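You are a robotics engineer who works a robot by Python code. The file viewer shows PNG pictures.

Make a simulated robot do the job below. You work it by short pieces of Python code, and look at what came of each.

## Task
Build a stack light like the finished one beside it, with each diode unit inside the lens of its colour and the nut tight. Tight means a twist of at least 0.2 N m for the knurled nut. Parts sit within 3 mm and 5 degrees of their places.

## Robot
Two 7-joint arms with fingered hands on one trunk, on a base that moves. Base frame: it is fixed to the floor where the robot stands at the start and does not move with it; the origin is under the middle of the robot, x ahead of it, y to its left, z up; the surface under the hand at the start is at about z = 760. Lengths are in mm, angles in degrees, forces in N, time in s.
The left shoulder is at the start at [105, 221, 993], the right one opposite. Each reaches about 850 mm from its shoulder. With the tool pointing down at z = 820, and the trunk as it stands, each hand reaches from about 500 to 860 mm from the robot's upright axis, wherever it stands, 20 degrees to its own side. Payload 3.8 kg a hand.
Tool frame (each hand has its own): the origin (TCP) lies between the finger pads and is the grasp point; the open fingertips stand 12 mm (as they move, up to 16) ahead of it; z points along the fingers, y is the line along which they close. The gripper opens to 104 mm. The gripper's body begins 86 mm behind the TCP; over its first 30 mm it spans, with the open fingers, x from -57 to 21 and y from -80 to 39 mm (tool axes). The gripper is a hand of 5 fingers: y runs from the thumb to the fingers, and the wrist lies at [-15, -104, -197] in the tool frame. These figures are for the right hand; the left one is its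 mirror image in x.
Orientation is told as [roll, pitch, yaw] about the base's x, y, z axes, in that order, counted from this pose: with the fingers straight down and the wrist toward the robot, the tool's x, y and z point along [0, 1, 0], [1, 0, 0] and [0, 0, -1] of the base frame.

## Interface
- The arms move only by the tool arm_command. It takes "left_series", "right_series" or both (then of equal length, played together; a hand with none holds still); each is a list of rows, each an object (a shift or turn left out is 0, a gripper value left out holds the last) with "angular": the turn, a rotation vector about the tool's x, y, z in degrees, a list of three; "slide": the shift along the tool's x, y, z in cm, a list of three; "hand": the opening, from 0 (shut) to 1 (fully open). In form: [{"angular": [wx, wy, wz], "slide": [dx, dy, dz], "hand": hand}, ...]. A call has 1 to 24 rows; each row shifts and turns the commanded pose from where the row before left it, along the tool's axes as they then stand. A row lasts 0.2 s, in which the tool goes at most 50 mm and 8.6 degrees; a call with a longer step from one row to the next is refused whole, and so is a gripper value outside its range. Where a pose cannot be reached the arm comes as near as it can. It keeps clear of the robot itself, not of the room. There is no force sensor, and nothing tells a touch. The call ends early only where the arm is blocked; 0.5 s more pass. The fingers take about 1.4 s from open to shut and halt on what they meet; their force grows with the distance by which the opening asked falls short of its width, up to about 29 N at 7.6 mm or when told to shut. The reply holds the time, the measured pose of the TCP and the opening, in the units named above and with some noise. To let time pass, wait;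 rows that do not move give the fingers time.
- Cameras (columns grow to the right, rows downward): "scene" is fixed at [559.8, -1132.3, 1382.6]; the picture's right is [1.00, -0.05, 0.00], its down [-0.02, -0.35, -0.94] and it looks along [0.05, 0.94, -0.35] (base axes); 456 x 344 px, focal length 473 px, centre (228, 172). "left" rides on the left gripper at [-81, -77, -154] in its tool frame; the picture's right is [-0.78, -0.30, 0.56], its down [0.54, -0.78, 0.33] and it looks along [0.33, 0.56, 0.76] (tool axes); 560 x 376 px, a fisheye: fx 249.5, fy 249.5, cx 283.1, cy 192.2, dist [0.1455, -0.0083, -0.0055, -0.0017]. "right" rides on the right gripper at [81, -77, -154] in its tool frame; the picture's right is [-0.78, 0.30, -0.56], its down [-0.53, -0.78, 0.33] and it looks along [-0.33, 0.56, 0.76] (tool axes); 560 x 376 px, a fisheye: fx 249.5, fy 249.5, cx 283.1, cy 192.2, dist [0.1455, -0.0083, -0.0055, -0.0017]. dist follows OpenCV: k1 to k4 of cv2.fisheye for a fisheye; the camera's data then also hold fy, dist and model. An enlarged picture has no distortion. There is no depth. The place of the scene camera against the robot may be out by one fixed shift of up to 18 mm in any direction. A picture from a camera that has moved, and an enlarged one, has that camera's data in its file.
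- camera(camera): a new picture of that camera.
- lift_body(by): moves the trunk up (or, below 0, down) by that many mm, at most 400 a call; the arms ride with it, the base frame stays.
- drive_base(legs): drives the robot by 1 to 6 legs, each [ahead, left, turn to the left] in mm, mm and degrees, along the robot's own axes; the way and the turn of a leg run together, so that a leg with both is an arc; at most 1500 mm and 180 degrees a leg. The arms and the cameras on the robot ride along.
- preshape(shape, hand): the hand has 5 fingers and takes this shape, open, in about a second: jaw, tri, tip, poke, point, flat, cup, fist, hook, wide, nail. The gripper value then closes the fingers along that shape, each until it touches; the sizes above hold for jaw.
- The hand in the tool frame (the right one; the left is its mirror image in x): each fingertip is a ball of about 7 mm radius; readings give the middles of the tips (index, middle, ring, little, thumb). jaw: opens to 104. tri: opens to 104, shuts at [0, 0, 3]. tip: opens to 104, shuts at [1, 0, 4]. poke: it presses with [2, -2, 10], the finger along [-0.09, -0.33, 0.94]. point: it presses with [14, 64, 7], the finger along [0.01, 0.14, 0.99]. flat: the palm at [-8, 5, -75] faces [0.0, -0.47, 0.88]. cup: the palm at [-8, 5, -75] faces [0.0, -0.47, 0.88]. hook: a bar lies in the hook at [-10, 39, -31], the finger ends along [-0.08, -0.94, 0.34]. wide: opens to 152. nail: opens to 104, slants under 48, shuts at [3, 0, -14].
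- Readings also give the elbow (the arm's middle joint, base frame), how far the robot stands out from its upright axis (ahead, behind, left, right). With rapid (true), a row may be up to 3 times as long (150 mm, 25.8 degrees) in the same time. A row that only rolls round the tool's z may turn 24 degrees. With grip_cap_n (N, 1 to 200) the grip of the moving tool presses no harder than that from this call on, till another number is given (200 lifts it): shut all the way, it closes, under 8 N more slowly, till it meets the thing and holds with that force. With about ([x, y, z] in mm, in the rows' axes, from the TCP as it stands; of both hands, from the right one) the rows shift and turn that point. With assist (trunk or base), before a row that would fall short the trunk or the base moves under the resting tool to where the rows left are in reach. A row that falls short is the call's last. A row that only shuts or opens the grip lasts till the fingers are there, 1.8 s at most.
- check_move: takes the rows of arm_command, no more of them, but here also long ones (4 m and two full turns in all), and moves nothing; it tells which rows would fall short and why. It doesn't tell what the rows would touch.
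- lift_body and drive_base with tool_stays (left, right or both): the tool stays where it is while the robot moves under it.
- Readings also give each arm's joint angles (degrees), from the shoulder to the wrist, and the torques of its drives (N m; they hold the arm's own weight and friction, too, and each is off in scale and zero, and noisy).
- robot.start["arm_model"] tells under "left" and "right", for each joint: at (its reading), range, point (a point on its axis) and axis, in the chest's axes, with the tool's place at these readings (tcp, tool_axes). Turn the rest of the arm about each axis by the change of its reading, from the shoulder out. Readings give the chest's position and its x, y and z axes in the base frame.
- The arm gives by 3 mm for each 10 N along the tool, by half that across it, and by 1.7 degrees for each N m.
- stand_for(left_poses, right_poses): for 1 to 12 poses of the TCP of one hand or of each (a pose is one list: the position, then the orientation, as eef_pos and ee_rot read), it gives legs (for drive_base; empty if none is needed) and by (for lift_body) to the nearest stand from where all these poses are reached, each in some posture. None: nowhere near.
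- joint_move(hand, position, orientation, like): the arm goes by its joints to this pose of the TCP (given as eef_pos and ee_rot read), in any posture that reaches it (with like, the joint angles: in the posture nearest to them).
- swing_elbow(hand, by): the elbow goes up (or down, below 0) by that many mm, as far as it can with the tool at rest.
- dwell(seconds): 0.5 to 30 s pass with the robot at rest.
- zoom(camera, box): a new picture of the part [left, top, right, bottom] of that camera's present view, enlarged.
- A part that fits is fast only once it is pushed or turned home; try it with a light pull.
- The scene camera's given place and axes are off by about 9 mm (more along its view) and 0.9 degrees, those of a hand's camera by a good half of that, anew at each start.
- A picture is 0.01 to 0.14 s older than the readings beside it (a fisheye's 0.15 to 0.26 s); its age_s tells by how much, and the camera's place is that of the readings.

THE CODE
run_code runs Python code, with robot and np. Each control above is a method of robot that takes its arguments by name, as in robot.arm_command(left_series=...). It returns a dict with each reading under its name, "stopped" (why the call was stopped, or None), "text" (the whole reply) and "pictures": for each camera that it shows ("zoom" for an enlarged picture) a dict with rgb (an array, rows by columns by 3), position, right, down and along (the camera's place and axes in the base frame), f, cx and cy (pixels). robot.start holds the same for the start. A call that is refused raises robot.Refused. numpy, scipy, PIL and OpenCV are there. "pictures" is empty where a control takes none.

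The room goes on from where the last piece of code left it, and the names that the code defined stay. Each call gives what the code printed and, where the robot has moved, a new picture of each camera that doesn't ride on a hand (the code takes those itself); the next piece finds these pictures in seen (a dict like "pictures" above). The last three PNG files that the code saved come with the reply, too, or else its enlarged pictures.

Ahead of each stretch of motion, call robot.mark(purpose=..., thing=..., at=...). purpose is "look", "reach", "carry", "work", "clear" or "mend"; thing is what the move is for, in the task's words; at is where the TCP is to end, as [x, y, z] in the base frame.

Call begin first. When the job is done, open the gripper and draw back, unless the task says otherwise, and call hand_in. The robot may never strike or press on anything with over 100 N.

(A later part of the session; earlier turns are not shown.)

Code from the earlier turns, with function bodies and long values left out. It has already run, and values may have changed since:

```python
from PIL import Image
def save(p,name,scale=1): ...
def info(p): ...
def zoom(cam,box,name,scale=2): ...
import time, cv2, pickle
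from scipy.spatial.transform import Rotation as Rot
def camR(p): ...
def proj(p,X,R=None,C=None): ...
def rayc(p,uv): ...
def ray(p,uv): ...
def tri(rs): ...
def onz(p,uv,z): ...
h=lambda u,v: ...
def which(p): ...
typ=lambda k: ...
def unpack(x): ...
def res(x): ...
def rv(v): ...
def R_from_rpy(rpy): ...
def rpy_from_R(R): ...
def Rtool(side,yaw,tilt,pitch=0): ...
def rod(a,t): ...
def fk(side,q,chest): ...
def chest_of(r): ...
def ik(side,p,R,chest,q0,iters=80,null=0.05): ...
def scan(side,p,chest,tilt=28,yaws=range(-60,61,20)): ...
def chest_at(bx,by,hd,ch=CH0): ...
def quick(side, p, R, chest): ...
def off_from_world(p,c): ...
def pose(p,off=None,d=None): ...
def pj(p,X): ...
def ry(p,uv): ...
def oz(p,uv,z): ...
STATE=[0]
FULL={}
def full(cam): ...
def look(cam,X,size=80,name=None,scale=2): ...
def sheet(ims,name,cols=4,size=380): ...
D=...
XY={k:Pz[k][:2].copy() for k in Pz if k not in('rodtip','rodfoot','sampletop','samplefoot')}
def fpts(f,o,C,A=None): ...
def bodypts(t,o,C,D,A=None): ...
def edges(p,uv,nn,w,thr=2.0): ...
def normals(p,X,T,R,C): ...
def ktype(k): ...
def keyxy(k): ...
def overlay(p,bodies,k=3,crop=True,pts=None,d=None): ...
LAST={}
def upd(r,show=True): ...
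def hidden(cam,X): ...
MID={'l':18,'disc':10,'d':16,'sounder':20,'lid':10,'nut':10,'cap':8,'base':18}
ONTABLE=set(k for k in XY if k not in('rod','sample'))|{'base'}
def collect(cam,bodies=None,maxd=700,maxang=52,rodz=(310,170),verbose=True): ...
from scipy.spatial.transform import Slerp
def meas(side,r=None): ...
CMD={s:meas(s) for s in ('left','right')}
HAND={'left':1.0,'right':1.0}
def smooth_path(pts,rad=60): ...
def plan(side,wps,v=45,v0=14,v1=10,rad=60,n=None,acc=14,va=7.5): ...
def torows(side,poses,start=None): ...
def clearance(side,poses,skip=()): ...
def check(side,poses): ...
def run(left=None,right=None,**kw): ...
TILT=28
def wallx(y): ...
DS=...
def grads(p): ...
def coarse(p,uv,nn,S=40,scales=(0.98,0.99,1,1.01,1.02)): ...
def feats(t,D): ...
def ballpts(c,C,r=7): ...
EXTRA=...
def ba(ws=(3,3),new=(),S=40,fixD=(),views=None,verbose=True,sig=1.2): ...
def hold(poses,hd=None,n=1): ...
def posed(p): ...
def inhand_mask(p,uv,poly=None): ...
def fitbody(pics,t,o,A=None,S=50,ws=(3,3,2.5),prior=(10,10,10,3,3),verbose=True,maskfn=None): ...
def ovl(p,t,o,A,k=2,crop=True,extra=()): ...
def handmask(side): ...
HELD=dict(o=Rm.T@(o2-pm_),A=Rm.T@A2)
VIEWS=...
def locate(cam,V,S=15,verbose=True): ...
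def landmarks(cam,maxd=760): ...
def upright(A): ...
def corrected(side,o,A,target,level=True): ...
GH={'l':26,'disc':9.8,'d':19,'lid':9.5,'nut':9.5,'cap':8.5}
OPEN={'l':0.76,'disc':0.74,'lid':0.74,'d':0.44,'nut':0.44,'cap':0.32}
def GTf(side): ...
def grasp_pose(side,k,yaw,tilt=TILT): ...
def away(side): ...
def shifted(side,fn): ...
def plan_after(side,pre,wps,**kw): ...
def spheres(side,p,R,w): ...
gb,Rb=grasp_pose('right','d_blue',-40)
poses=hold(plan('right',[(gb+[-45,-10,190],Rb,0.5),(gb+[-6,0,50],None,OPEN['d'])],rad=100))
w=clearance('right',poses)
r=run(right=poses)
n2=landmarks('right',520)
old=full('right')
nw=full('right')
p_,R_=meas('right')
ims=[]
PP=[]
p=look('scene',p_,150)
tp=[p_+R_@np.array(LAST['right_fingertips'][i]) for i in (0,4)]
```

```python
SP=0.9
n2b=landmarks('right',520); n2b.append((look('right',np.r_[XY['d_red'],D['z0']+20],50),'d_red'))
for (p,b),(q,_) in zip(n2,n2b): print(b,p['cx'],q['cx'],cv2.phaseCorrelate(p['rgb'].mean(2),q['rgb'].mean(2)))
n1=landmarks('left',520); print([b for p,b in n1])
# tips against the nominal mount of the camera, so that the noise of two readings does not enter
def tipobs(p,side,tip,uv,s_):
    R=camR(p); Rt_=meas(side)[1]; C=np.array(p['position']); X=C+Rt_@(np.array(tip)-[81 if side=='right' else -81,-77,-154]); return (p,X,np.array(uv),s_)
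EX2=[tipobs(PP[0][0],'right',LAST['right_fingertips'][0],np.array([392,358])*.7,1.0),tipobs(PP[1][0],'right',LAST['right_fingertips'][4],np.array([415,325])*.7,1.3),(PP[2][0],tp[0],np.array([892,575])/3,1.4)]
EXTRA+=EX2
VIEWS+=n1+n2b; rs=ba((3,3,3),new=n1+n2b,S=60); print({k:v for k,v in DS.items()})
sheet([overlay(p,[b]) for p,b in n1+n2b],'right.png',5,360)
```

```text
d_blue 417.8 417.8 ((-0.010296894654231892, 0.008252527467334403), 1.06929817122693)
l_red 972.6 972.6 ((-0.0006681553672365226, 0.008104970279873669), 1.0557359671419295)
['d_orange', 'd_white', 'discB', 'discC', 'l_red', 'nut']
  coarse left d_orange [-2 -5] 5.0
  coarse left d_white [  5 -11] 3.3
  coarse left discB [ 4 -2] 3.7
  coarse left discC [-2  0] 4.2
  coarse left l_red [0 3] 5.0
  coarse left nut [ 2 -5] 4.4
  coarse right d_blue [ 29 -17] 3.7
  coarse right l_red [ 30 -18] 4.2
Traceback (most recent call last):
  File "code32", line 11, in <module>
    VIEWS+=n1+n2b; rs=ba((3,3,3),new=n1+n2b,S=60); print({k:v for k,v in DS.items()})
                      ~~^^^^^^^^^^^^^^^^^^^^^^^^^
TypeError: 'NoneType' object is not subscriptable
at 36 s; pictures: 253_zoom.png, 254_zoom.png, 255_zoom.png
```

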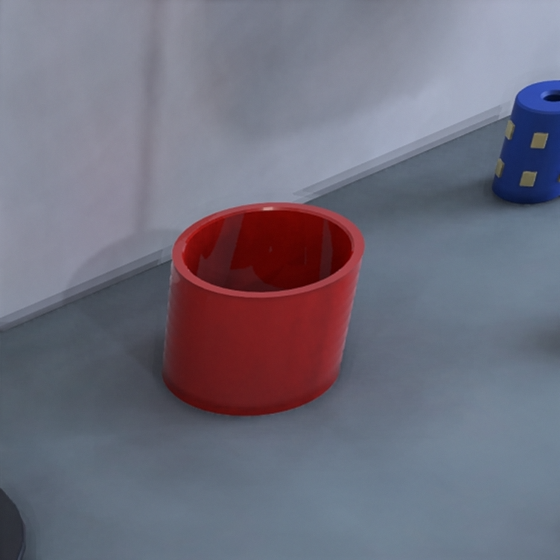

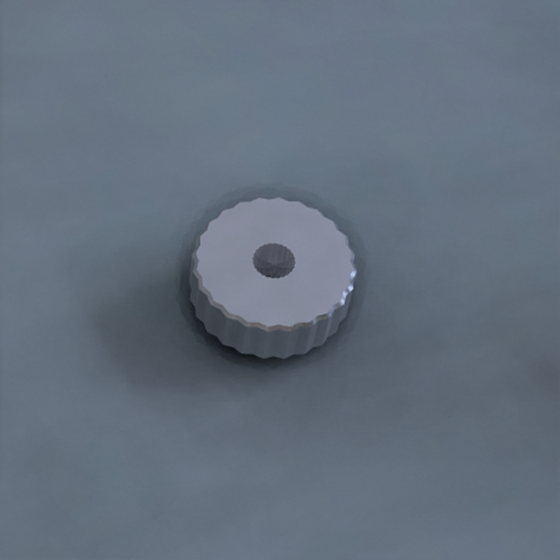

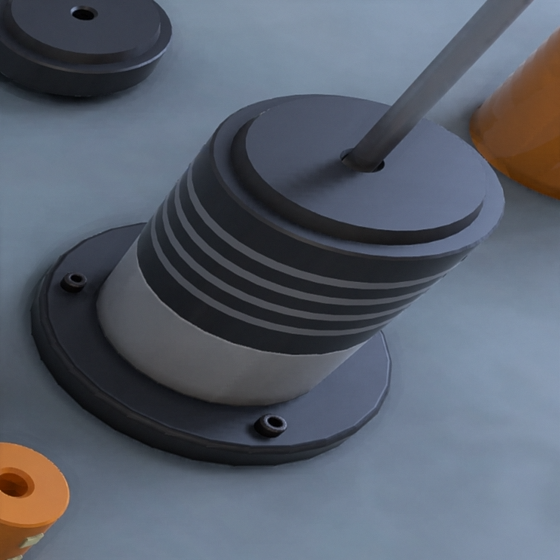

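```python
VIEWS=[v for v in VIEWS if v[0] is not None]; n2b=[v for v in n2b if v[0] is not None]
rs=ba((3,3,3),new=n1+n2b,S=60); print({k:v for k,v in DS.items()})
sheet([overlay(p,[b]) for p,b in n1+n2b],'right.png',4,400)
```

```text
coarse left d_orange [-2 -5] 5.0
  coarse left d_white [  5 -11] 3.3
  coarse left discB [ 4 -2] 3.7
  coarse left discC [-2  0] 4.2
  coarse left l_red [0 3] 5.0
  coarse left nut [ 2 -5] 4.4
  coarse right d_blue [ 29 -17] 3.7
  coarse right l_red [ 30 -18] 4.2
median res 0.38425309275050634 n 10320 extra [-0.01 -0.59 -0.56 -0.25 -0.34 -0.17  0.55 -0.18  0.17 -0.04 -0.31  0.01 -0.94 -0.2 ]
scene [-5.44 -4.74 26.61  0.73  0.12  0.82] [1.6  0.55 1.61 0.01 0.06 0.02]
left [-1.91  3.22 -2.2  -0.78  0.08  0.22] [0.53 0.48 0.69 0.03 0.04 0.06]
right [ 4.54 -1.65 -7.17  0.41  0.13  0.18] [0.56 0.5  0.72 0.05 0.04 0.06]
{'z0': 759.69, 'R': 27.82, 'Ri': 24.4, 'Hl': 36.09, 's': 3.08, 't': 9.95, 'Rt': 22.49, 'rh': 3.2, 'Rd': 12.02, 'Hd': 27.67, 'rhd': 3.28, 'Hs': 33.86, 'Hlid': 15.23, 'Rn': 12.68, 'Hn': 13.43, 'rhn': 3.17, 'Hb': 30.4, 'Rf': 41.38, 'Hf': 8.24, 'rr': 2.93, 'Hrod': 322.58, 'Rc': 6.58, 'Hc': 14.47, 'Hc1': 12.0, 'Rct': 3.57, 'tn': 9.5}
sd z0 0.5961661784200993 sd rod [0.45 0.52]
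{'sounder': [568.7, 548.9], 'discA': [672.3, 579.1], 'discB': [768.3, 409.5], 'discC': [685.9, 121.7], 'discD': [696.0, -98.7], 'd_white': [586.3, 442.5], 'd_orange': [559.6, 290.6], 'd_red': [776.3, 60.7], 'd_blue': [867.7, 30.7], 'd_green': [530.5, -203.0], 'nut': [618.7, 358.6], 'lid': [475.7, 39.7], 'l_white': [782.3, 616.2], 'l_red': [839.6, 170.3], 'l_orange': [566.7, 43.1], 'l_green': [838.9, -136.2], 'l_blue': [643.1, -282.1], 'cap': [595.2, 667.2], 'rod': [574.0, 193.8], 'sample': [823.1, 315.2]}
bad [('left', 12, 'nut', 0.99)]
{('left', 0): array([ 0.25, -0.43,  1.26,  0.07, -0.04,  0.05]), ('right', 0): array([-0.54,  0.55, -0.64,  0.02, -0.04, -0.05]), ('left', 2): array([-0.96, -0.29, -0.65, -0.02, -0.07, -0.08]), ('right', 2): array([ 0.65, -0.85,  0.64, -0.01, -0.  ,  0.03]), ('left', 3): array([ 0.77,  0.3 , -0.3 ,  0.01,  0.03, -0.02]), ('left', 5): array([-0.05, -0.44, -1.14,  0.01,  0.16, -0.02]), ('right', 5): array([ 1.11, -0.84,  0.01, -0.02,  0.  ,  0.02]), ('left', 6): array([ 0.96,  1.52,  0.98, -0.04, -0.07, -0.09]), ('left', 7): array([ 0.46,  1.92,  3.46,  0.05, -0.12, -0.06]), ('left', 12): array([-0.99,  0.88,  0.23, -0.06, -0.03, -0.  ]), ('right', 12): array([-0.56,  1.35,  0.98,  0.02,  0.02,  0.01])}
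at 36 s; pictures: right.png
```

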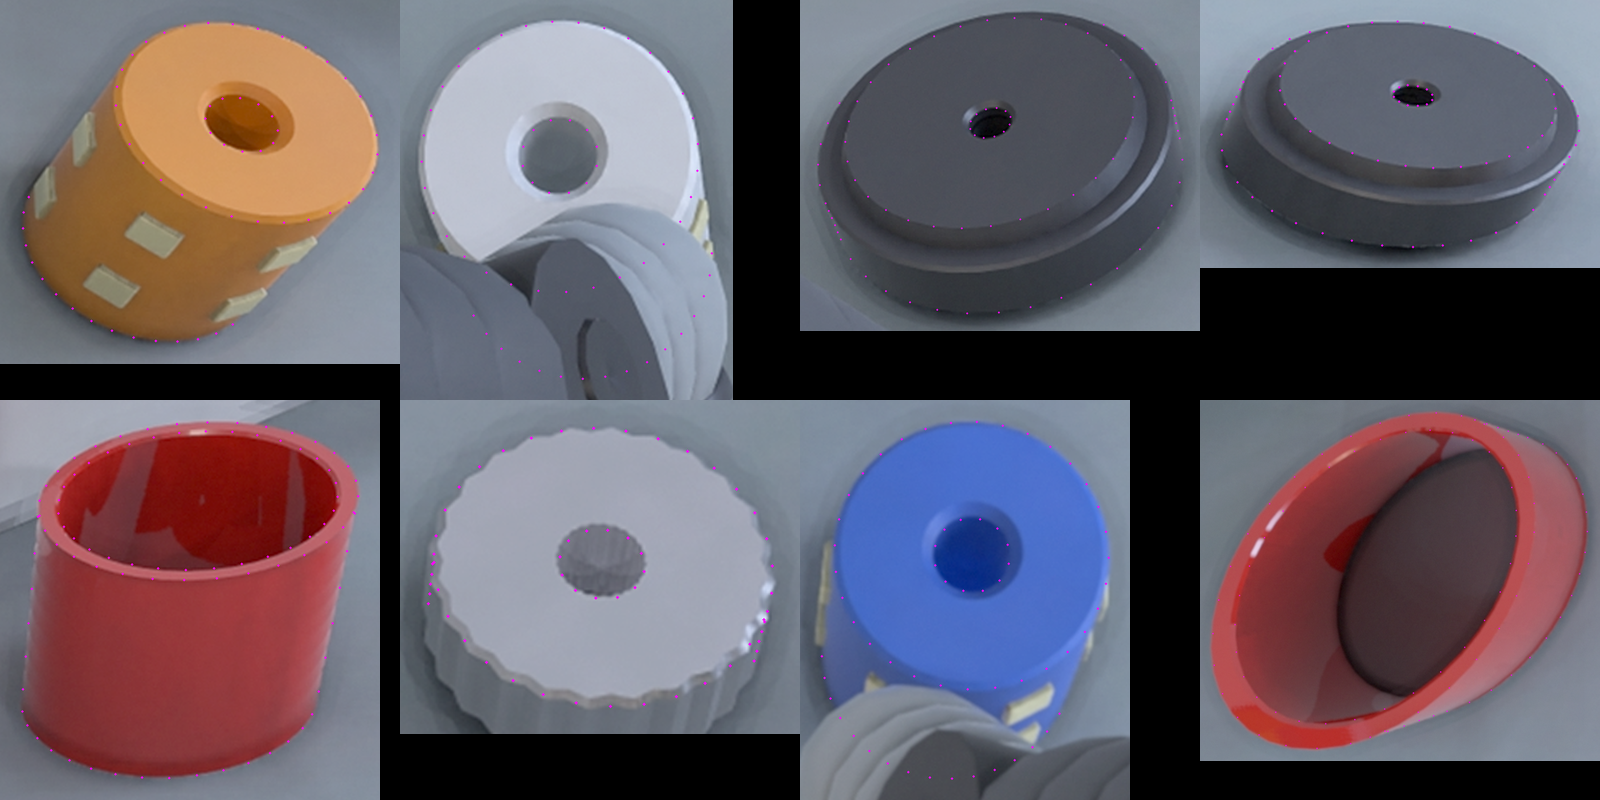

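```python
MOUNT={'right':np.array([81,-77,-154.]),'left':np.array([-81,-77,-154.])}
def tcp_true(side):
    f=full(side); d=DS.get((side,STATE[0]),np.zeros(6)); R=rv(d[3:])@meas(side)[1]
    return np.array(f['position'])+d[:3]-R@MOUNT[side],R
def descend_and_pinch(side,k,cap,dz=0):
    tt,Rr=tcp_true(side); err=tt-CMD[side][0]; R=CMD[side][1]
    g=np.r_[XY[k],D['z0']+GH[typ(k)]+dz]-R@GTf(side)-err; print('arm offset',err,'move',g-CMD[side][0])
    poses=plan(side,[(g+[0,0,28],None,None),(g,None,None)],v=18,v0=10,v1=5,acc=7,rad=12); clearance(side,poses,skip=(k,))
    r=run(**{side:hold(hold(poses),0.0)},grip_cap_n=cap); ONTABLE.discard(k); return r
def measure_held(side,k,scene=True):
    t=typ(k); pm_,Rm=meas(side); tp=np.array(LAST[side+'_fingertips']); c=pm_+Rm@((tp[0]+tp[4])/2); o0=np.r_[c[:2],D['z0']]
    sz=90 if t in('l','disc','lid') else 55; H_={'l':32,'d':24,'cap':12}.get(t,12)
    pa=look(side,o0+[0,0,H_],sz); mk=handmask(side)
    o,A=fitbody([pa],t,o0,maskfn=mk,S=45,prior=(10,10,.4,1,1))
    tt,Rr=tcp_true(side); HELD.update(o=Rr.T@(o-tt),A=Rr.T@A,k=k,side=side); print('grip point in the tool',Rr.T@(o+[0,0,GH[t]]-tt),'moved by',o[:2]-XY[k])
    pb=look('scene',o0+[0,0,H_],90)
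    sheet([ovl(pa,t,o,A,crop=False),ovl(pb,t,o,A,3,crop=False)],'a.png',2,750); return o,A
r=descend_and_pinch('right','d_blue',8)
o,A=measure_held('right','d_blue')
```

```text
arm offset [ 0.07 -1.28 -2.82] move [  4.06  -0.93 -47.29]
right 5 rows; joint margin 38 ; near: {'table': (14, 4), 'wall': (14, 2)} q [ 111.   18.  -98.   62. -126.   59.  -73.]
t=39.5 right at [868.2  27.3 784.5] off [ 0.42 -1.73 -0.05] rot [ 0.09 -0.21 -0.1 ] open 18.9 tips [0.5, 15.1, 4.3] [0.7, -17.8, 3.5]
fit ['right'] foot [869.52  30.   760.24] lean [-0.7   0.36] sd [0.33 0.13 0.31 0.23 0.59] med 0.46 n 42
grip point in the tool [-1.59 -1.21  5.61] moved by [ 1.8  -0.71]
at 39 s; pictures: scene, a.png
```

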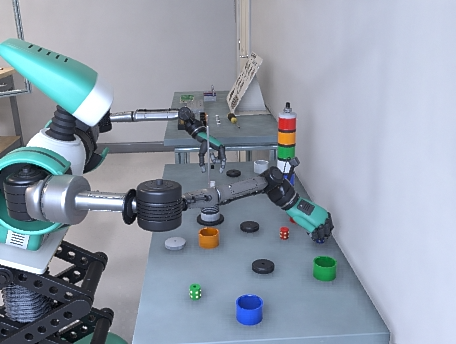

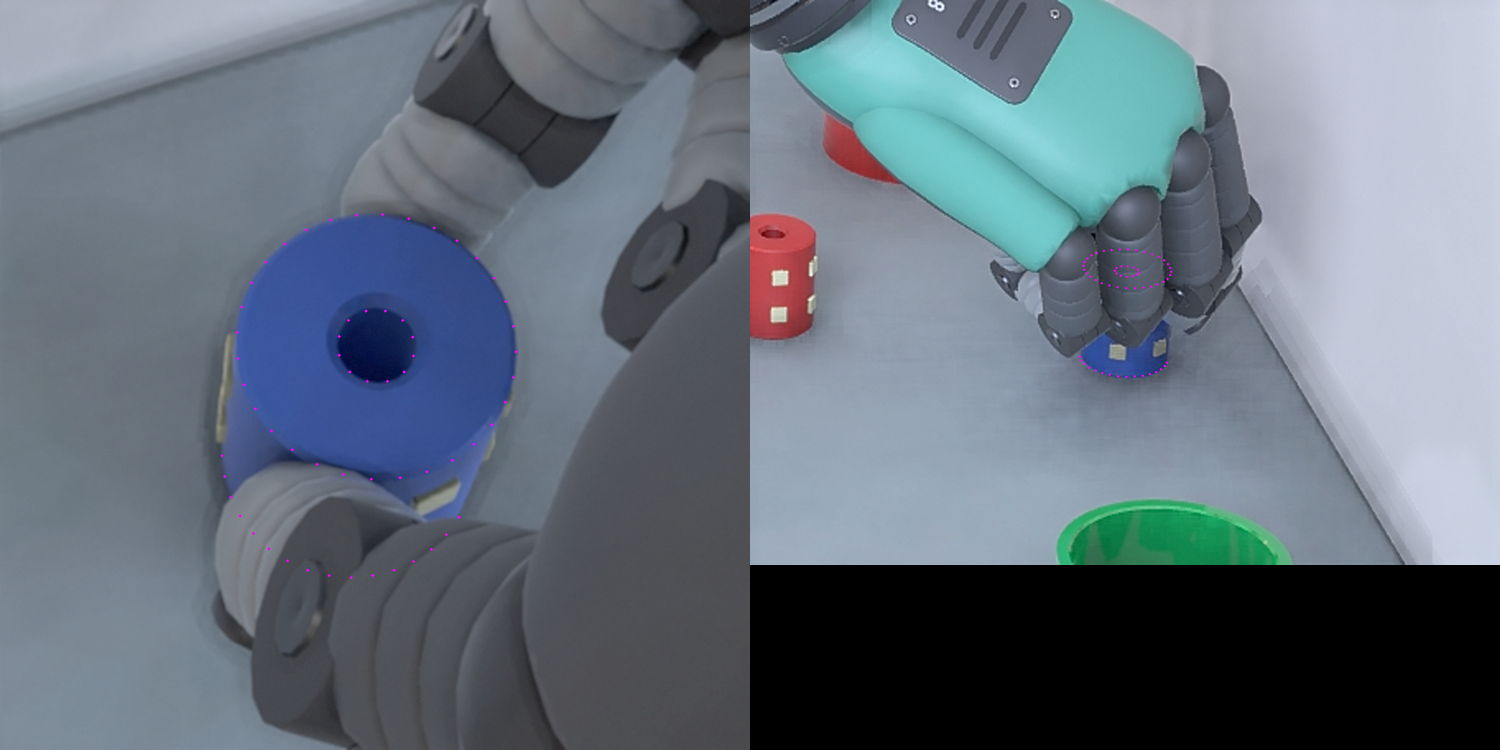

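```python
ZT=D['z0']+D['Hrod']
NAME={'d':'%s diode unit','l':'%s lens'}
def nm(k): return NAME[typ(k)]%k[2:] if typ(k) in NAME else {'disc':'spacer disc','nut':'knurled nut'}.get(typ(k),k)
def partclear(poses,k):
    r_={'d':13,'nut':13,'cap':7}.get(typ(k),28); worst={}; z0=D['z0']
    obst={'rod':(XY['rod'],3,ZT),'sample':(XY['sample'],28,z0+330)}
    for j in ONTABLE-{'base'}: obst[j]=(XY[j],{'d':13,'nut':13,'cap':7}.get(typ(j),28),z0+{'l':37,'d':28}.get(typ(j),16))
    P=np.array([p+R@HELD['o'] for p,R,_ in poses]); P=np.vstack([P[:-1]*(1-a)+P[1:]*a for a in (0,.25,.5,.75,1)])
    for j,(xy,r,zt) in obst.items():
        c=np.hypot(np.maximum(np.linalg.norm(P[:,:2]-xy,axis=1)-r-r_,0),np.maximum(P[:,2]-zt,0)).min()
        if c<30: worst[j]=round(float(c),1)
    print('part near',worst); return worst
def carry_plan(side,k,yaw,via,lift=(0,0,100),above=7):
    Rh=Rtool(side,yaw,TILT); hv=np.r_[XY['rod'],ZT+above]-Rh@HELD['o']; p0=CMD[side][0]
    return hold(plan(side,[(p0+lift,None,None),(hv+via,Rh,None),(hv,None,None)],rad=[70,100],v1=7),n=2)
def hover_measure(side,k,use_scene=True,maxd=760,S=30):
    t=typ(k); LM=locate(side,landmarks(side,maxd)); tt,Rr=tcp_true(side); o0=tt+Rr@HELD['o']; A0=Rr@HELD['A']
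    sz=90 if t in('l','disc','lid') else 55; H_={'l':32,'d':24,'cap':12}.get(t,12)
    pa=look(side,o0+[0,0,H_],sz); pb=look('scene',o0+[0,0,5],90); mk=handmask(side)
    o1,A1=fitbody([pa],t,o0,A0,maskfn=mk,S=S,prior=(5,5,1.0,2,2)); o,A=o1,A1
    if use_scene: o,A=fitbody([pa,pb],t,o1,A1,maskfn=mk,S=5,prior=(5,5,5,3,3))
    print('    off the rod: hand camera',o1-np.r_[XY['rod'],ZT],'both',o-np.r_[XY['rod'],ZT])
    sheet([ovl(pa,t,o,A),ovl(pb,t,o,A,4,extra=['rod'])],'a.png',2,750); return o,A,pa,pb
seat=D['z0']+D['Hb']+D['Hs']+D['s']
poses=carry_plan('right','d_blue',10,via=[70,-110,22],lift=(-15,0,100)); w=clearance('right',poses); partclear(poses,'d_blue'); check('right',poses)
```

```text
right 17 rows; joint margin 33 ; near: {'table': (28, 0), 'wall': (20, 0), 'rod': (22, 14)} q [ 137.   22.  -71.   93.  -88.   79. -103.]
part near {'rod': 7.0}
every row is in reach
right fingertips at the last pose, as now bent (base frame): [[590.0, 197.0, 1111.0], [577.0, 159.0, 1155.0], [577.0, 142.0, 1155.0], [578.0, 129.0, 1155.0], [557.0, 190.0, 1111.0]]
at 39 s; pictures: scene
```

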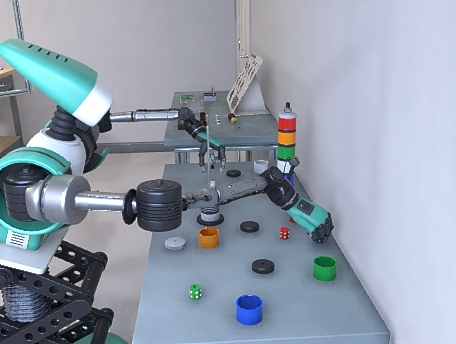

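```python
def mark_carry(k,seat,R): robot.mark(purpose='carry',thing=nm(k),at=(np.r_[XY['rod'],seat]-R@HELD['o']).round(1).tolist())
mark_carry('d_blue',seat,poses[-1][1])
r=run(right=poses); save(full('right'),'r.png',2)
o,A,pa,pb=hover_measure('right','d_blue')
```

```text
t=43.0 right at [ 574.8  192.8 1114.8] off [-0.65 -0.06  0.82] rot [-0.18 -0.13 -0.1 ] open 19.1 tips [0.0, 15.0, 3.8] [0.7, -17.8, 3.5]
locate right ['d_orange', 'd_white', 'discB', 'l_orange', 'l_white', 'nut'] [-0.15 -0.68 -0.61 -0.01 -0.03 -0.09] sd [0.34 0.31 0.18] med 0.4
fit ['right'] foot [ 574.03  194.32 1089.77] lean [-0.24  0.38] sd [0.44 0.26 0.46 0.5  0.63] med 0.4 n 40
fit ['right', 'scene'] foot [ 574.54  194.73 1089.24] lean [-0.9 -0.4] sd [0.15 0.12 0.06 0.27 0.32] med 0.77 n 96
    off the rod: hand camera [-0.    0.53  7.49] both [0.51 0.93 6.97]
at 43 s; pictures: scene, r.png, a.png
```

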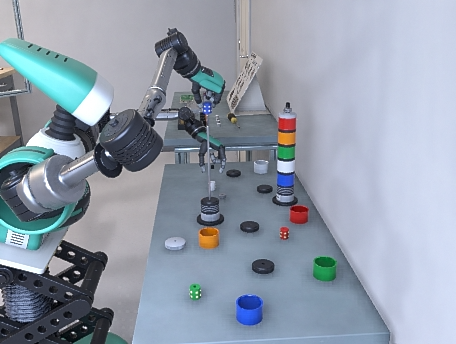

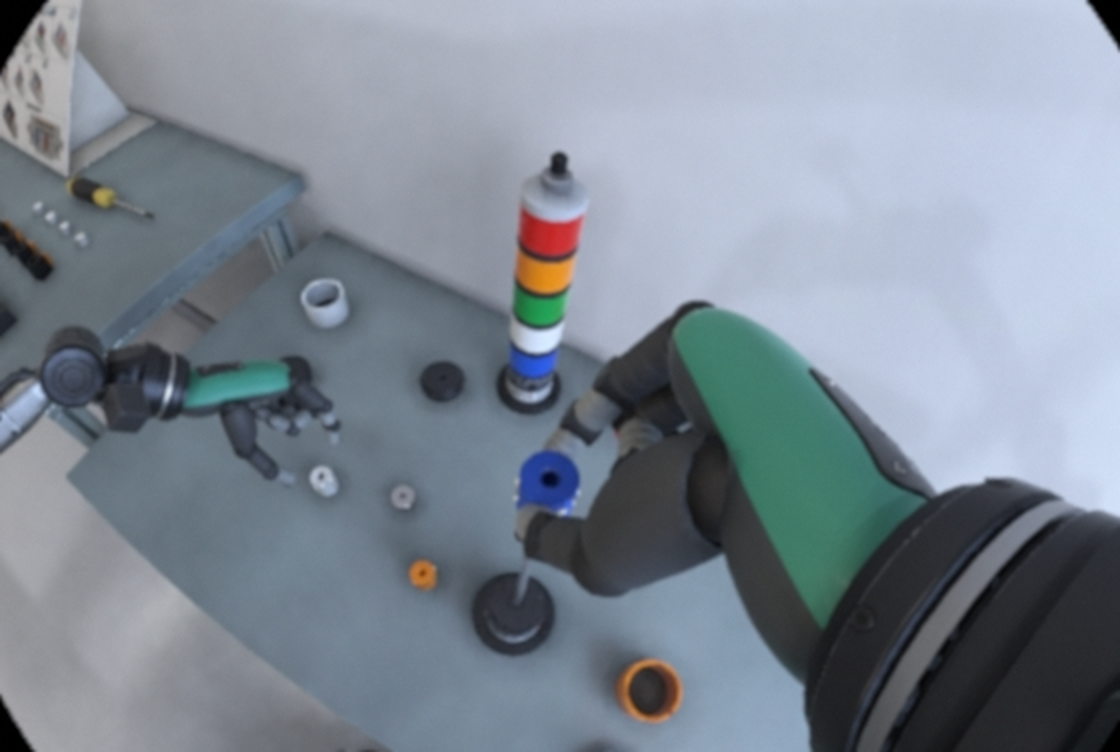

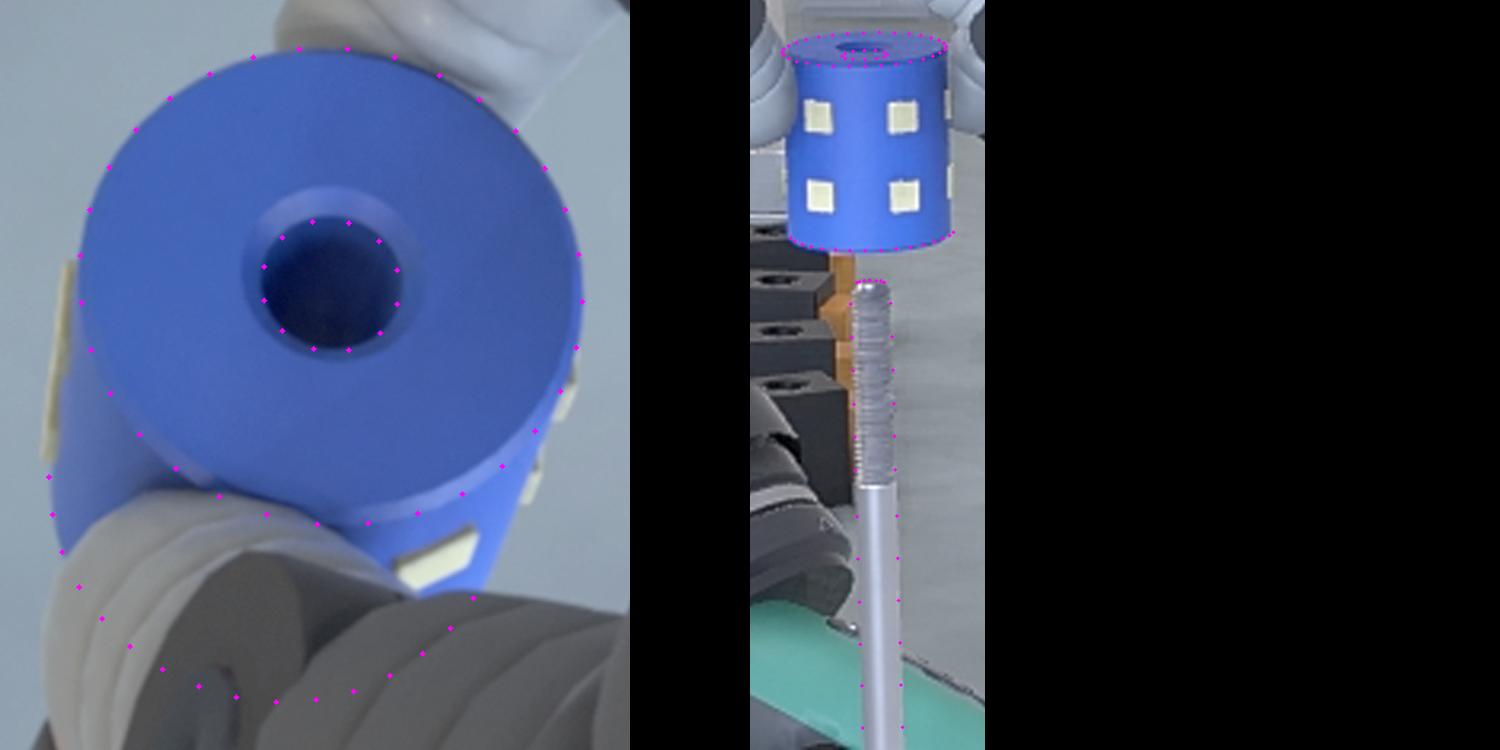

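```python
def thread_on(side,k,o,A,level=False,depth=12):
    t=typ(k); pt,Rt=corrected(side,o,A,np.r_[XY['rod'],ZT+3],level); print('correction',pt-CMD[side][0])
    zs=[z for z in (2,4,6.5,9.5,13) if z<depth+1]+[depth+3]
    r=run(**{side:[(pt,Rt,0.0)]+[(pt-[0,0,z],Rt,0.0) for z in zs]})
    pb=look('scene',np.r_[XY['rod'],ZT],90)
    o2,A2=fitbody([pb],t,np.r_[XY['rod'],ZT-depth+1],S=25,prior=(2,.5,10,2,2),maskfn=None); print('    on the rod',o2-np.r_[XY['rod'],ZT])
    pa=look(side,o2+[0,0,20],80)
    sheet([ovl(pa,t,o2,A2,crop=False),ovl(pb,t,o2,A2,4,extra=['rod'])],'b.png',2,600)
    ok=abs(o2[2]-(ZT-depth))<3.5 and abs(o2[0]-XY['rod'][0])<1.5 and np.degrees(np.linalg.norm(A2[:2,2]))<4
    return ok,ZT-depth
def slide_down(side,k,zfoot,seat,press=2.0,dxy=(0,0)):
    p,R=CMD[side]; pt2=p+[dxy[0],dxy[1],seat-zfoot-press]
    poses=plan(side,[(pt2+[0,0,11],None,None),(pt2,None,None,5)],v=30,v0=12,v1=4,acc=8,rad=0.1); clearance(side,poses)
    r=run(**{side:poses}); return seat_check(k,seat,side)
def seat_check(k,seat,side=None,name='c.png'):
    t=typ(k); pb=look('scene',np.r_[XY['rod'],seat+15],90)
    o,A=fitbody([pb],t,np.r_[XY['rod'],seat],S=25,prior=(2,.3,10,1.5,1.5)); print('    off the seat',o-np.r_[XY['rod'],seat])
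    ims=[ovl(pb,t,o,A,3,crop=False)]
    if side:
        pa=look(side,np.r_[XY['rod'],seat+20],100)
        if pa is not None: ims.append(pa['rgb'])
    sheet(ims,name,2,750); return o,A
o_=np.array([XY['rod'][0]+0.3,XY['rod'][1]+0.75,o[2]])
ok,zf_=thread_on('right','d_blue',o_,A); print(ok)
if ok: o,A=slide_down('right','d_blue',zf_,seat)
```

```text
correction [-0.3  -0.75 -3.97]
t=44.6 right at [ 575.3  191.8 1096.2] off [ 0.15 -0.31  1.19] rot [-0.18 -0.13 -0.  ] open 19.1 tips [0.0, 15.0, 3.8] [0.7, -17.8, 3.5]
fit ['scene'] foot [ 574.13  193.72 1070.89] lean [-0.58  0.18] sd [0.2  0.5  0.13 0.37 0.42] med 0.71 n 60
    on the rod [  0.1   -0.08 -11.39]
True
right 13 rows; joint margin 26 ; near: {'rod': (7, 0), 'stack': (12, 12)} q [ 114.   32.  -89.  118. -120.   60.  -85.]
t=47.5 right at [574.  190.8 851.1] off [-1.15 -1.31  1.32] rot [-0.06 -0.21 -0.  ] open 19.0 tips [0.0, 15.0, 3.8] [1.2, -18.5, 3.2]
fit ['scene'] foot [573.86 193.81 826.53] lean [0.78 0.57] sd [0.2  0.3  0.17 0.54 0.49] med 0.83 n 55
    off the seat [-0.17  0.01 -0.51]
at 48 s; pictures: scene, b.png, c.png
```

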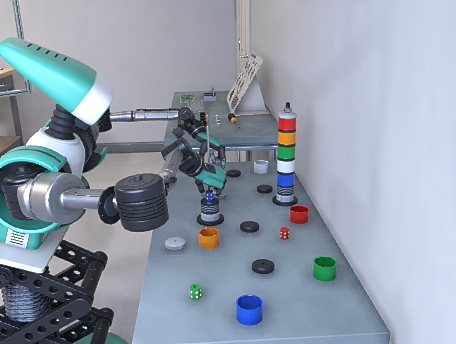

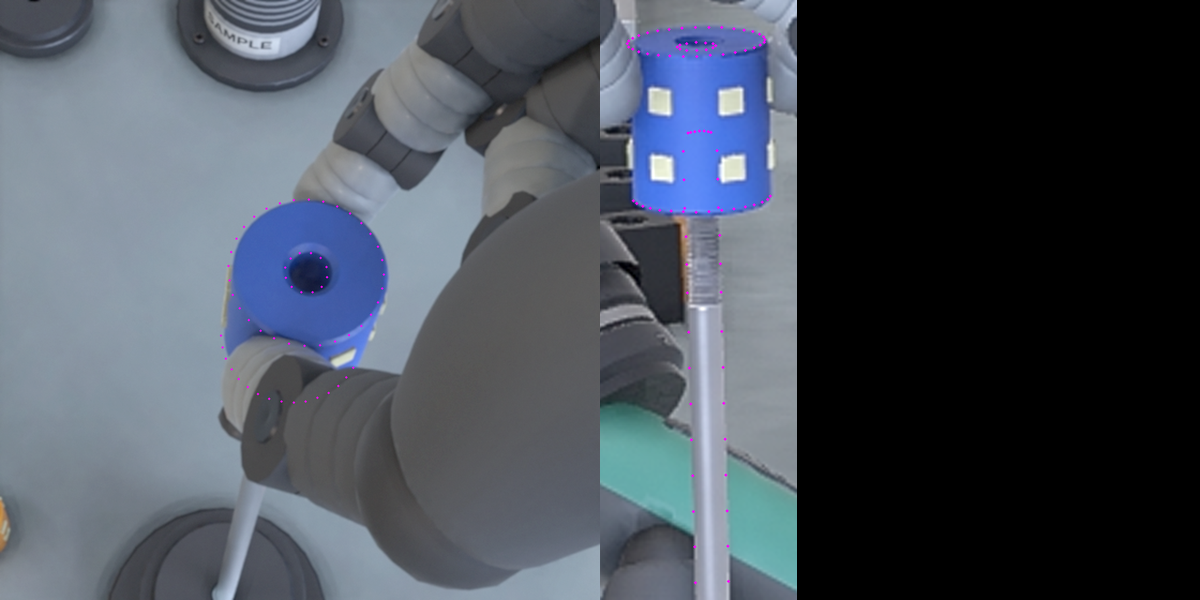

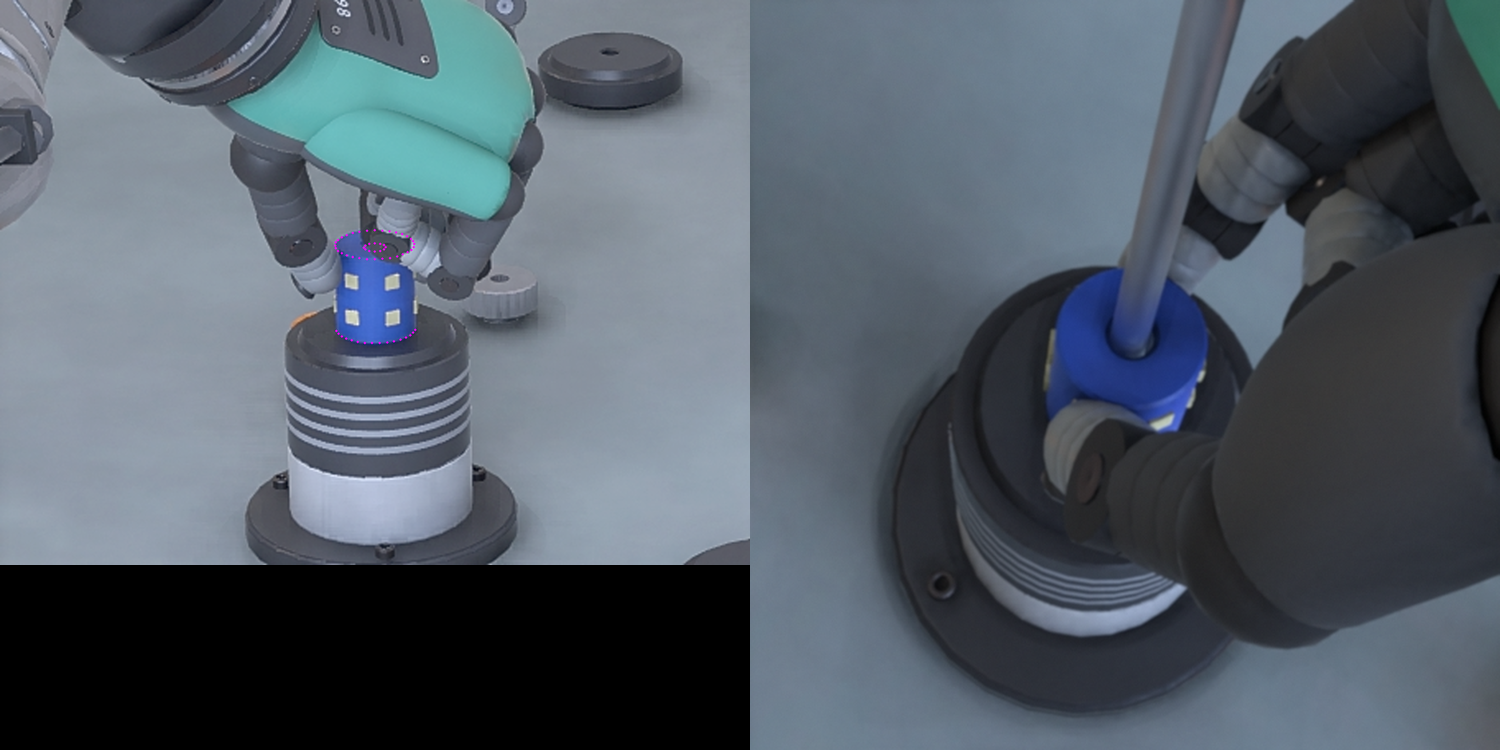

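```python
def let_go(side,k,hd=None):
    p,R=CMD[side]; robot.mark(purpose='clear',thing=nm(k),at=p.round(1).tolist()); return run(**{side:[(p,R,hd or OPEN[typ(k)])]})
def reach_plan(side,k,yaw,back=65,up=30,via=None,hover=50):
    g,Rg=grasp_pose(side,k,yaw); p,R=CMD[side]
    w=[(p+away(side)*back+[0,0,up],R,None)] if back else []
    if via is not None: w.append((np.array(via,float),None,None))
    w+=[(g+[0,0,hover+45],Rg,OPEN[typ(k)]),(g+[0,0,hover],None,None)]
    return hold(plan(side,w,rad=70,v1=8)),g
def descend_and_pinch(side,k,cap,dz=0):
    t=typ(k); sz=90 if t in('l','disc','lid') else 55
    V=[v for v in landmarks(side,450) if v[1]!=k]; pa=look(side,np.r_[XY[k],D['z0']+MID[t]],sz); locate(side,V+[(pa,k)],S=30)
    o,A=fitbody([pa],t,np.r_[XY[k],D['z0']],maskfn=handmask(side),S=20,prior=(10,10,.3,.2,.2),verbose=False); print('seen at',o[:2]-XY[k])
    assert np.linalg.norm(o[:2]-XY[k])<2.5
    tt,Rr=tcp_true(side); err=tt-CMD[side][0]; R=CMD[side][1]; print('arm offset',err); err=err*[.7,.7,.3]
    g=np.r_[XY[k],D['z0']+GH[t]+dz]-R@GTf(side)-err; print('move',g-CMD[side][0])
    poses=plan(side,[(g+[0,0,28],None,None),(g,None,None)],v=18,v0=10,v1=5,acc=7,rad=12); w=clearance(side,poses,skip=(k,'table'))
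    assert min(v[0] for v in w.values())>3
    r=run(**{side:hold(hold(poses),0.0)},grip_cap_n=cap); ONTABLE.discard(k); return r
def landmarks(cam,maxd=760):
    V=collect(cam,bodies=sorted(ONTABLE-{'base'}),maxd=maxd,rodz=(),verbose=False); R,C=pose(full(cam))
    for b,X,sz in [('sample',np.r_[XY['sample'],D['z0']+80],170),('sample',np.r_[XY['sample'],D['z0']+220],170),('flange',np.r_[XY['rod'],D['z0']+10],110)]:
        v=R@(X-C); n=np.linalg.norm(v)
        if n<maxd and v[2]/n>0.64 and not hidden(cam,X):
            p=look(cam,X,sz)
            if p is not None: V.append((p,b))
    return V
_f1=feats
def feats(t,D):
    if t=='flange': return [('c',D['Rf']-.2,D['Hf']-.2)]
    return _f1(t,D)
def keyxy(k): return 'rod' if k in('base','rod','flange') else k
let_go('right','d_blue')
poses,g=reach_plan('right','l_blue',-15); w=clearance('right',poses)
assert min(v[0] for v in w.values())>5
robot.mark(purpose='reach',thing='blue lens',at=g.round(1).tolist())
r=run(right=poses)
seat_check('d_blue',seat)
r=descend_and_pinch('right','l_blue',8)
o,A=measure_held('right','l_blue')
```

```text
t=49.3 right at [575.  189.5 850.2] off [-0.15 -2.61  0.42] rot [-0.18 -0.13 -0.1 ] open 45.7 tips [-0.9, 29.6, 3.8] [0.1, -31.0, 3.0]
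right 15 rows; joint margin 18 ; near: {'rod': (21, 0), 'stack': (18, 0), 'l_blue': (34, 14)} q [ 104.   92.  -82.  107.  -88.   47. -141.]
t=52.5 right at [ 641.5 -287.9  840.4] off [-3.02 -3.17  1.67] rot [-0.36  0.2  -0.1 ] open 81.7 tips [-0.4, 47.3, 6.2] [0.1, -47.1, 3.2]
fit ['scene'] foot [573.76 193.81 826.75] lean [1.61 0.25] sd [0.21 0.3  0.17 0.51 0.5 ] med 0.8 n 47
    off the seat [-0.27  0.01 -0.29]
locate right ['discD', 'l_green', 'l_blue'] [ 0.24  0.4   1.98  0.01 -0.04  0.04] sd [0.14 0.2  0.2 ] med 0.5
seen at [-0.08 -0.05]
arm offset [-1.41 -0.8   3.17]
move [  0.98   0.56 -50.95]
right 5 rows; joint margin 31 ; near: {} q [ 100.   92.  -86.  108.  -90.   39. -141.]
t=56.2 right at [ 643.7 -284.5  788.5] off [-1.8  -0.33  0.72] rot [-0.36  0.2  -0.2 ] open 50.6 tips [0.0, 33.9, 4.5] [-0.1, -32.4, 3.3]
fit ['right'] foot [ 648.48 -284.46  759.31] lean [-1.03 -0.5 ] sd [0.29 0.13 0.29 0.24 0.33] med 0.83 n 59
grip point in the tool [-0.63  3.2   3.67] moved by [ 5.33 -2.36]
at 56 s; pictures: scene, c.png, a.png
```

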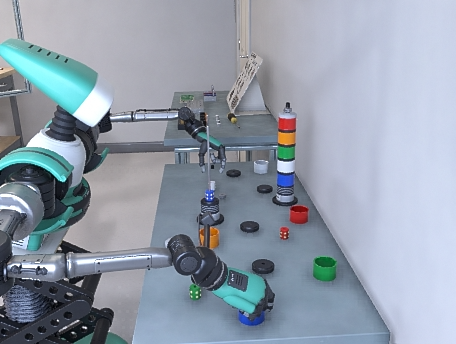

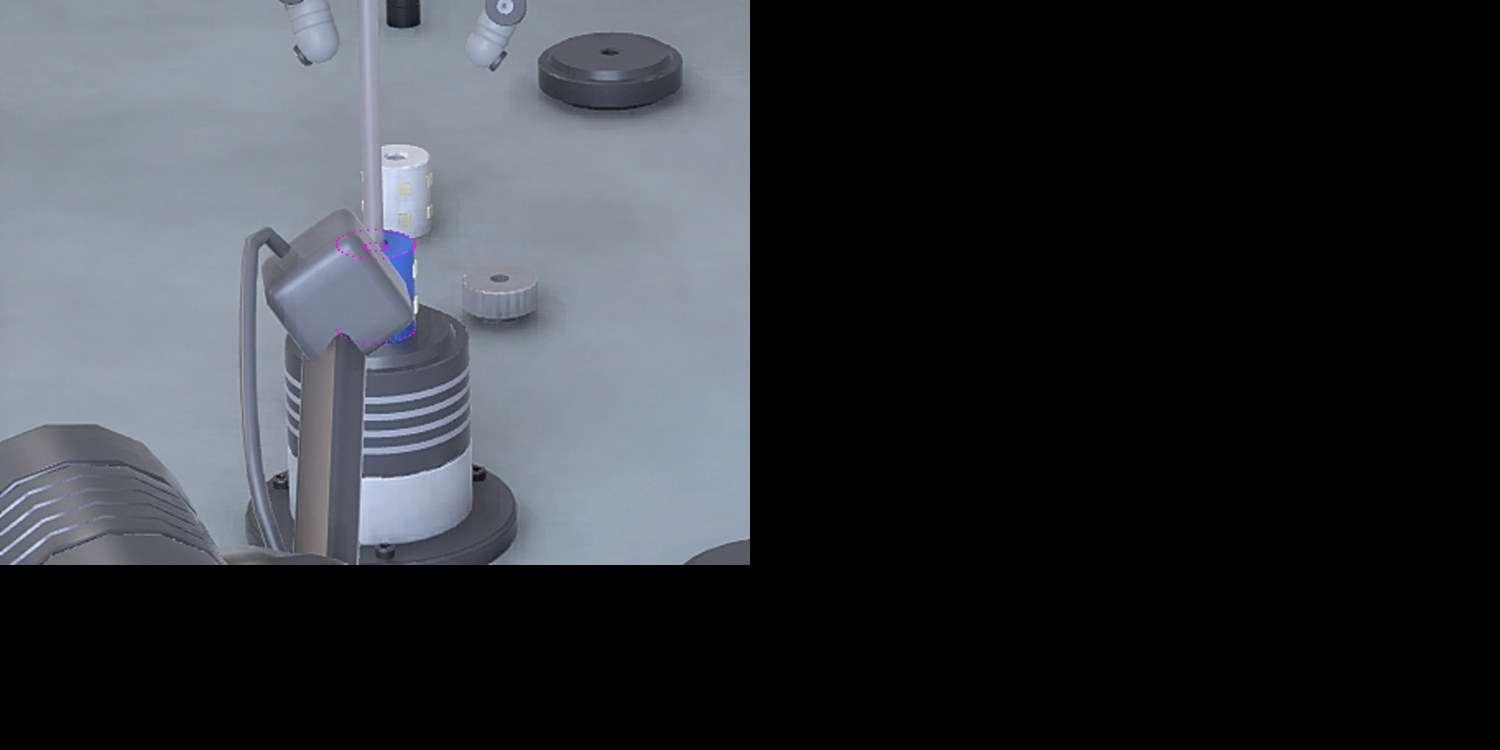

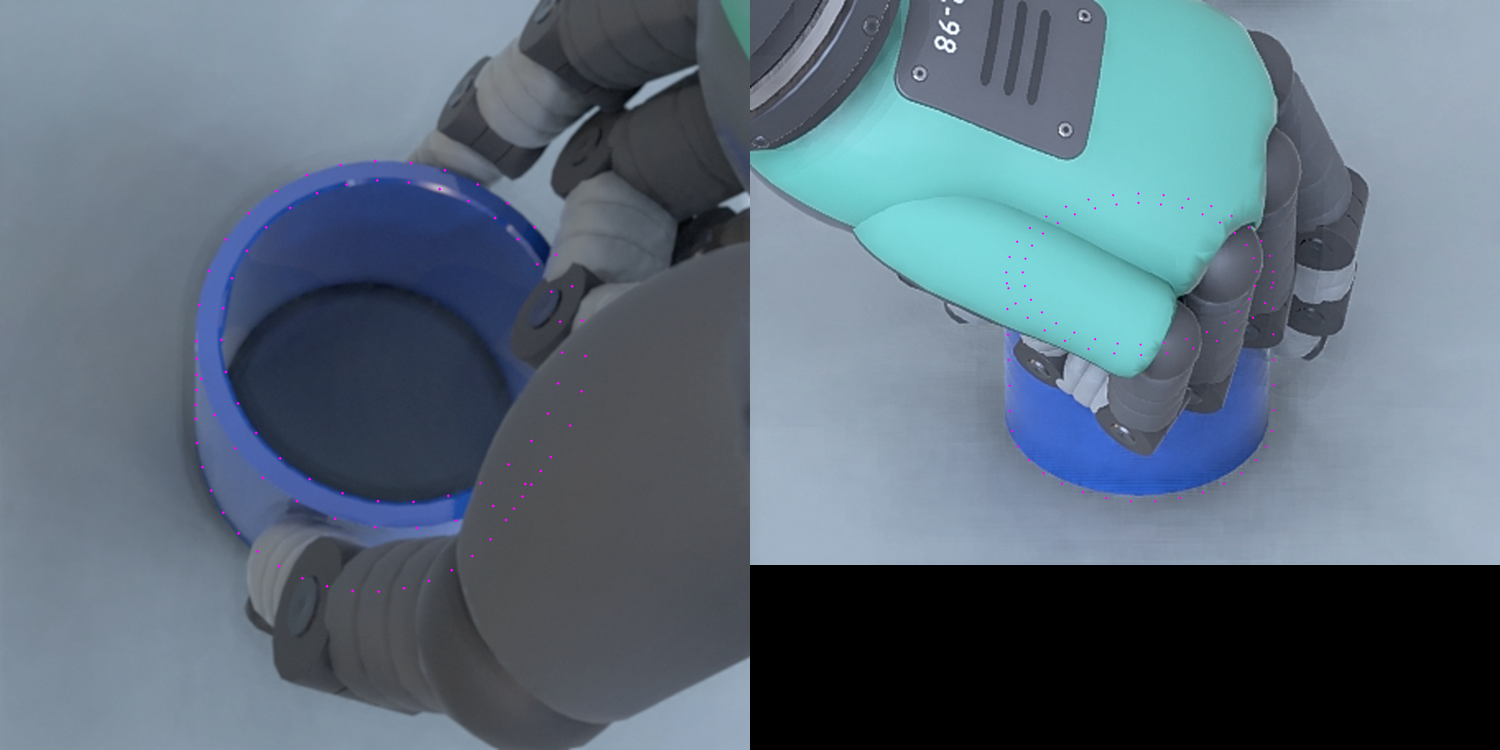

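```python
def GTf(side): return np.array([-0.5,-1.5,3.7]) if side=='left' else np.array([0.5,0,3.7])
def plan(side,wps,v=45,v0=14,v1=10,rad=60,n=None,acc=14,va=7.5):
    p0,Rr=CMD[side]; Ps=[p0]+[np.array(w[0],float) for w in wps]; path,idx=smooth_path(Ps,rad)
    s=np.r_[0,np.cumsum(np.linalg.norm(np.diff(path,axis=0),axis=1)+1e-4)]; sk=s[idx]
    kR=[(0,Rr)]+[(sk[i+1],w[1]) for i,w in enumerate(wps) if w[1] is not None]; kH=[(0,HAND[side])]+[(sk[i+1],w[2]) for i,w in enumerate(wps) if w[2] is not None]
    if kR[-1][0]<s[-1]: kR.append((s[-1],kR[-1][1]))
    sl=Slerp([k[0] for k in kR],Rot.from_matrix([k[1] for k in kR]))
    g=np.linspace(0,s[-1],600); ds=g[1]; Rg=sl(g); dr=np.degrees((Rg[:-1].inv()*Rg[1:]).magnitude())/ds
    cap=np.full(600,float(v)); at=lambda x:np.stack([np.interp(x,s,path[:,k]) for k in range(3)],-1)
    for i,w in enumerate(wps):
        if len(w)>3: cap[(g>=sk[i])&(g<=sk[i+1])]=min(v,w[3])
    e=8.; kap=np.linalg.norm(at(g+e)-2*at(g)+at(g-e),axis=1)/e**2; kap[(g<e)|(g>s[-1]-e)]=0; cap=np.minimum(cap,np.sqrt(16/np.maximum(kap,1e-6)))
    cap[1:]=np.minimum(cap[1:],va/np.maximum(dr,1e-9)); cap[0]=min(cap[1],v0*0.6); cap[-1]=min(cap[-1],v1*0.6)
    for i in range(1,600): cap[i]=min(cap[i],np.sqrt(cap[i-1]**2+2*acc*ds))
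    for i in range(598,-1,-1): cap[i]=min(cap[i],np.sqrt(cap[i+1]**2+2*acc*ds))
    T=np.r_[0,np.cumsum(2*ds/(cap[1:]+cap[:-1]))]; N=max(int(np.ceil(T[-1])),n or 1)
    ss=np.clip(np.interp(np.linspace(0,T[-1],N+1)[1:],T,g),0,s[-1])
    return [(at(x),sl(x).as_matrix(),float(np.interp(x,*zip(*kH)))) for x in ss]
def lens_plan(side,k,yaw,via,seat,lift=(0,0,100),gap=9):
    Rh=Rtool(side,yaw,TILT); at=lambda z:np.r_[XY['rod'],z]-Rh@HELD['o']; p0=CMD[side][0]
    wp=[(p0+lift,None,None),(at(ZT+32)+via,Rh,None),(at(ZT+36),None,None),(at(seat+gap),None,None,36)]
    poses=plan(side,wp,rad=[70,90,32],v1=6)
    F=np.array([p+R@HELD['o']-np.r_[XY['rod'],ZT] for p,R,_ in poses]); print(len(poses),'rows; near the tip:',F[(np.linalg.norm(F[:,:2],axis=1)<70)&(F[:,2]>-40)].round(0).tolist())
    return poses
seatL=D['z0']+D['Hb']+D['Hs']
poses=lens_plan('right','l_blue',10,[15,-100,0],seatL); w=clearance('right',poses); partclear(poses,'l_blue'); check('right',poses)
```

```text
26 rows; near the tip: [[6.0, -43.0, 34.0], [2.0, -16.0, 33.0], [0.0, -3.0, 20.0], [0.0, 0.0, -6.0]]
right 26 rows; joint margin 25 ; near: {'table': (32, 0), 'rod': (5, 18), 'stack': (24, 25)} q [ 115.   32.  -87.  119. -118.   62.  -86.]
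part near {'rod': 0.0}
every row is in reach
right fingertips at the last pose, as now bent (base frame): [[604.0, 199.0, 892.0], [573.0, 159.0, 937.0], [572.0, 140.0, 937.0], [574.0, 127.0, 938.0], [539.0, 187.0, 893.0]]
at 56 s; pictures: scene
```

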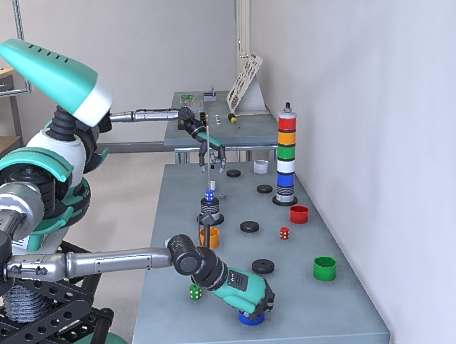

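```python
def lens_plan(side,k,yaw,via,seat,lift=(0,0,80),gap=9):
    Rh=Rtool(side,yaw,TILT); at=lambda z:np.r_[XY['rod'],z]-Rh@HELD['o']; p0=CMD[side][0]
    wp=[(p0+lift,None,None),(at(ZT+30)+via,Rh,None),(at(ZT+36),None,None),(at(seat+gap),None,None,42)]
    poses=plan(side,wp,rad=[70,100,36],v=49,v0=18,v1=7,acc=16)
    F=np.array([p+R@HELD['o']-np.r_[XY['rod'],ZT] for p,R,_ in poses]); print(len(poses),'rows; near the tip:',F[(np.linalg.norm(F[:,:2],axis=1)<70)&(F[:,2]>-40)].round(0).tolist())
    return hold(poses) if len(poses)<24 else poses
def lens_measure(side,k,seat,below):
    """lens against what it is to sit on; below = (type, foot z)"""
    locate(side,landmarks(side,600)); tt,Rr=tcp_true(side); o0=tt+Rr@HELD['o']; A0=Rr@HELD['A']
    pa=look(side,o0+[0,0,20],110); pb=look('scene',o0+[0,0,5],90); mk=handmask(side)
    o1,A1=fitbody([pa],'l',o0,A0,maskfn=mk,S=25,prior=(5,5,1.0,2,2))
    o,A=fitbody([pa,pb],'l',o1,A1,maskfn=mk,S=8,prior=(5,5,5,3,3))
    print('    off the seat: hand camera',o1-np.r_[XY['rod'],seat],'both',o-np.r_[XY['rod'],seat])
    ims=[]
    for p,kk in ((pa,2),(pb,4)):
        C=posed(p)[1]; X=np.vstack([bodypts('l',o,C,D,A)[0],bodypts(below[0],np.r_[XY['rod'],below[1]],C,D)[0],bodypts([('c',D['Rd'],D['Hd'])],np.r_[XY['rod'],seat+D['s']],C,D)[0]]); ims.append(overlay(p,[],k=kk,pts=X))
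    sheet(ims,'a.png',2,800); return o,A
poses=lens_plan('right','l_blue',10,[15,-110,0],seatL); assert len(poses)<=24
mark_carry('l_blue',seatL,poses[-1][1])
r=run(right=poses)
o,A=lens_measure('right','l_blue',seatL,('sounder',D['z0']+D['Hb']))
```

```text
23 rows; near the tip: [[7.0, -55.0, 33.0], [3.0, -23.0, 33.0], [1.0, -5.0, 22.0], [0.0, 0.0, -2.0]]
t=61.5 right at [570.4 191.2 864.2] off [-0.67 -0.7   1.71] rot [ 0.21 -0.06  0.1 ] open 50.4 tips [0.7, 34.1, 4.0] [-0.3, -31.1, 3.4]
locate right ['d_orange', 'd_white', 'discB', 'l_orange', 'l_white', 'nut', 'sample'] [ 1.02  0.1   0.41  0.02  0.   -0.05] sd [0.1  0.1  0.09] med 0.41
fit ['right'] foot [573.45 192.9  834.49] lean [-0.48 -2.24] sd [0.29 0.25 0.36 0.36 0.29] med 0.45 n 59
fit ['right', 'scene'] foot [572.82 192.37 835.65] lean [-0.3  -1.77] sd [0.09 0.1  0.06 0.16 0.14] med 0.64 n 132
    off the seat: hand camera [-0.58 -0.89 10.54] both [-1.21 -1.43 11.69]
at 62 s; pictures: scene, a.png
```

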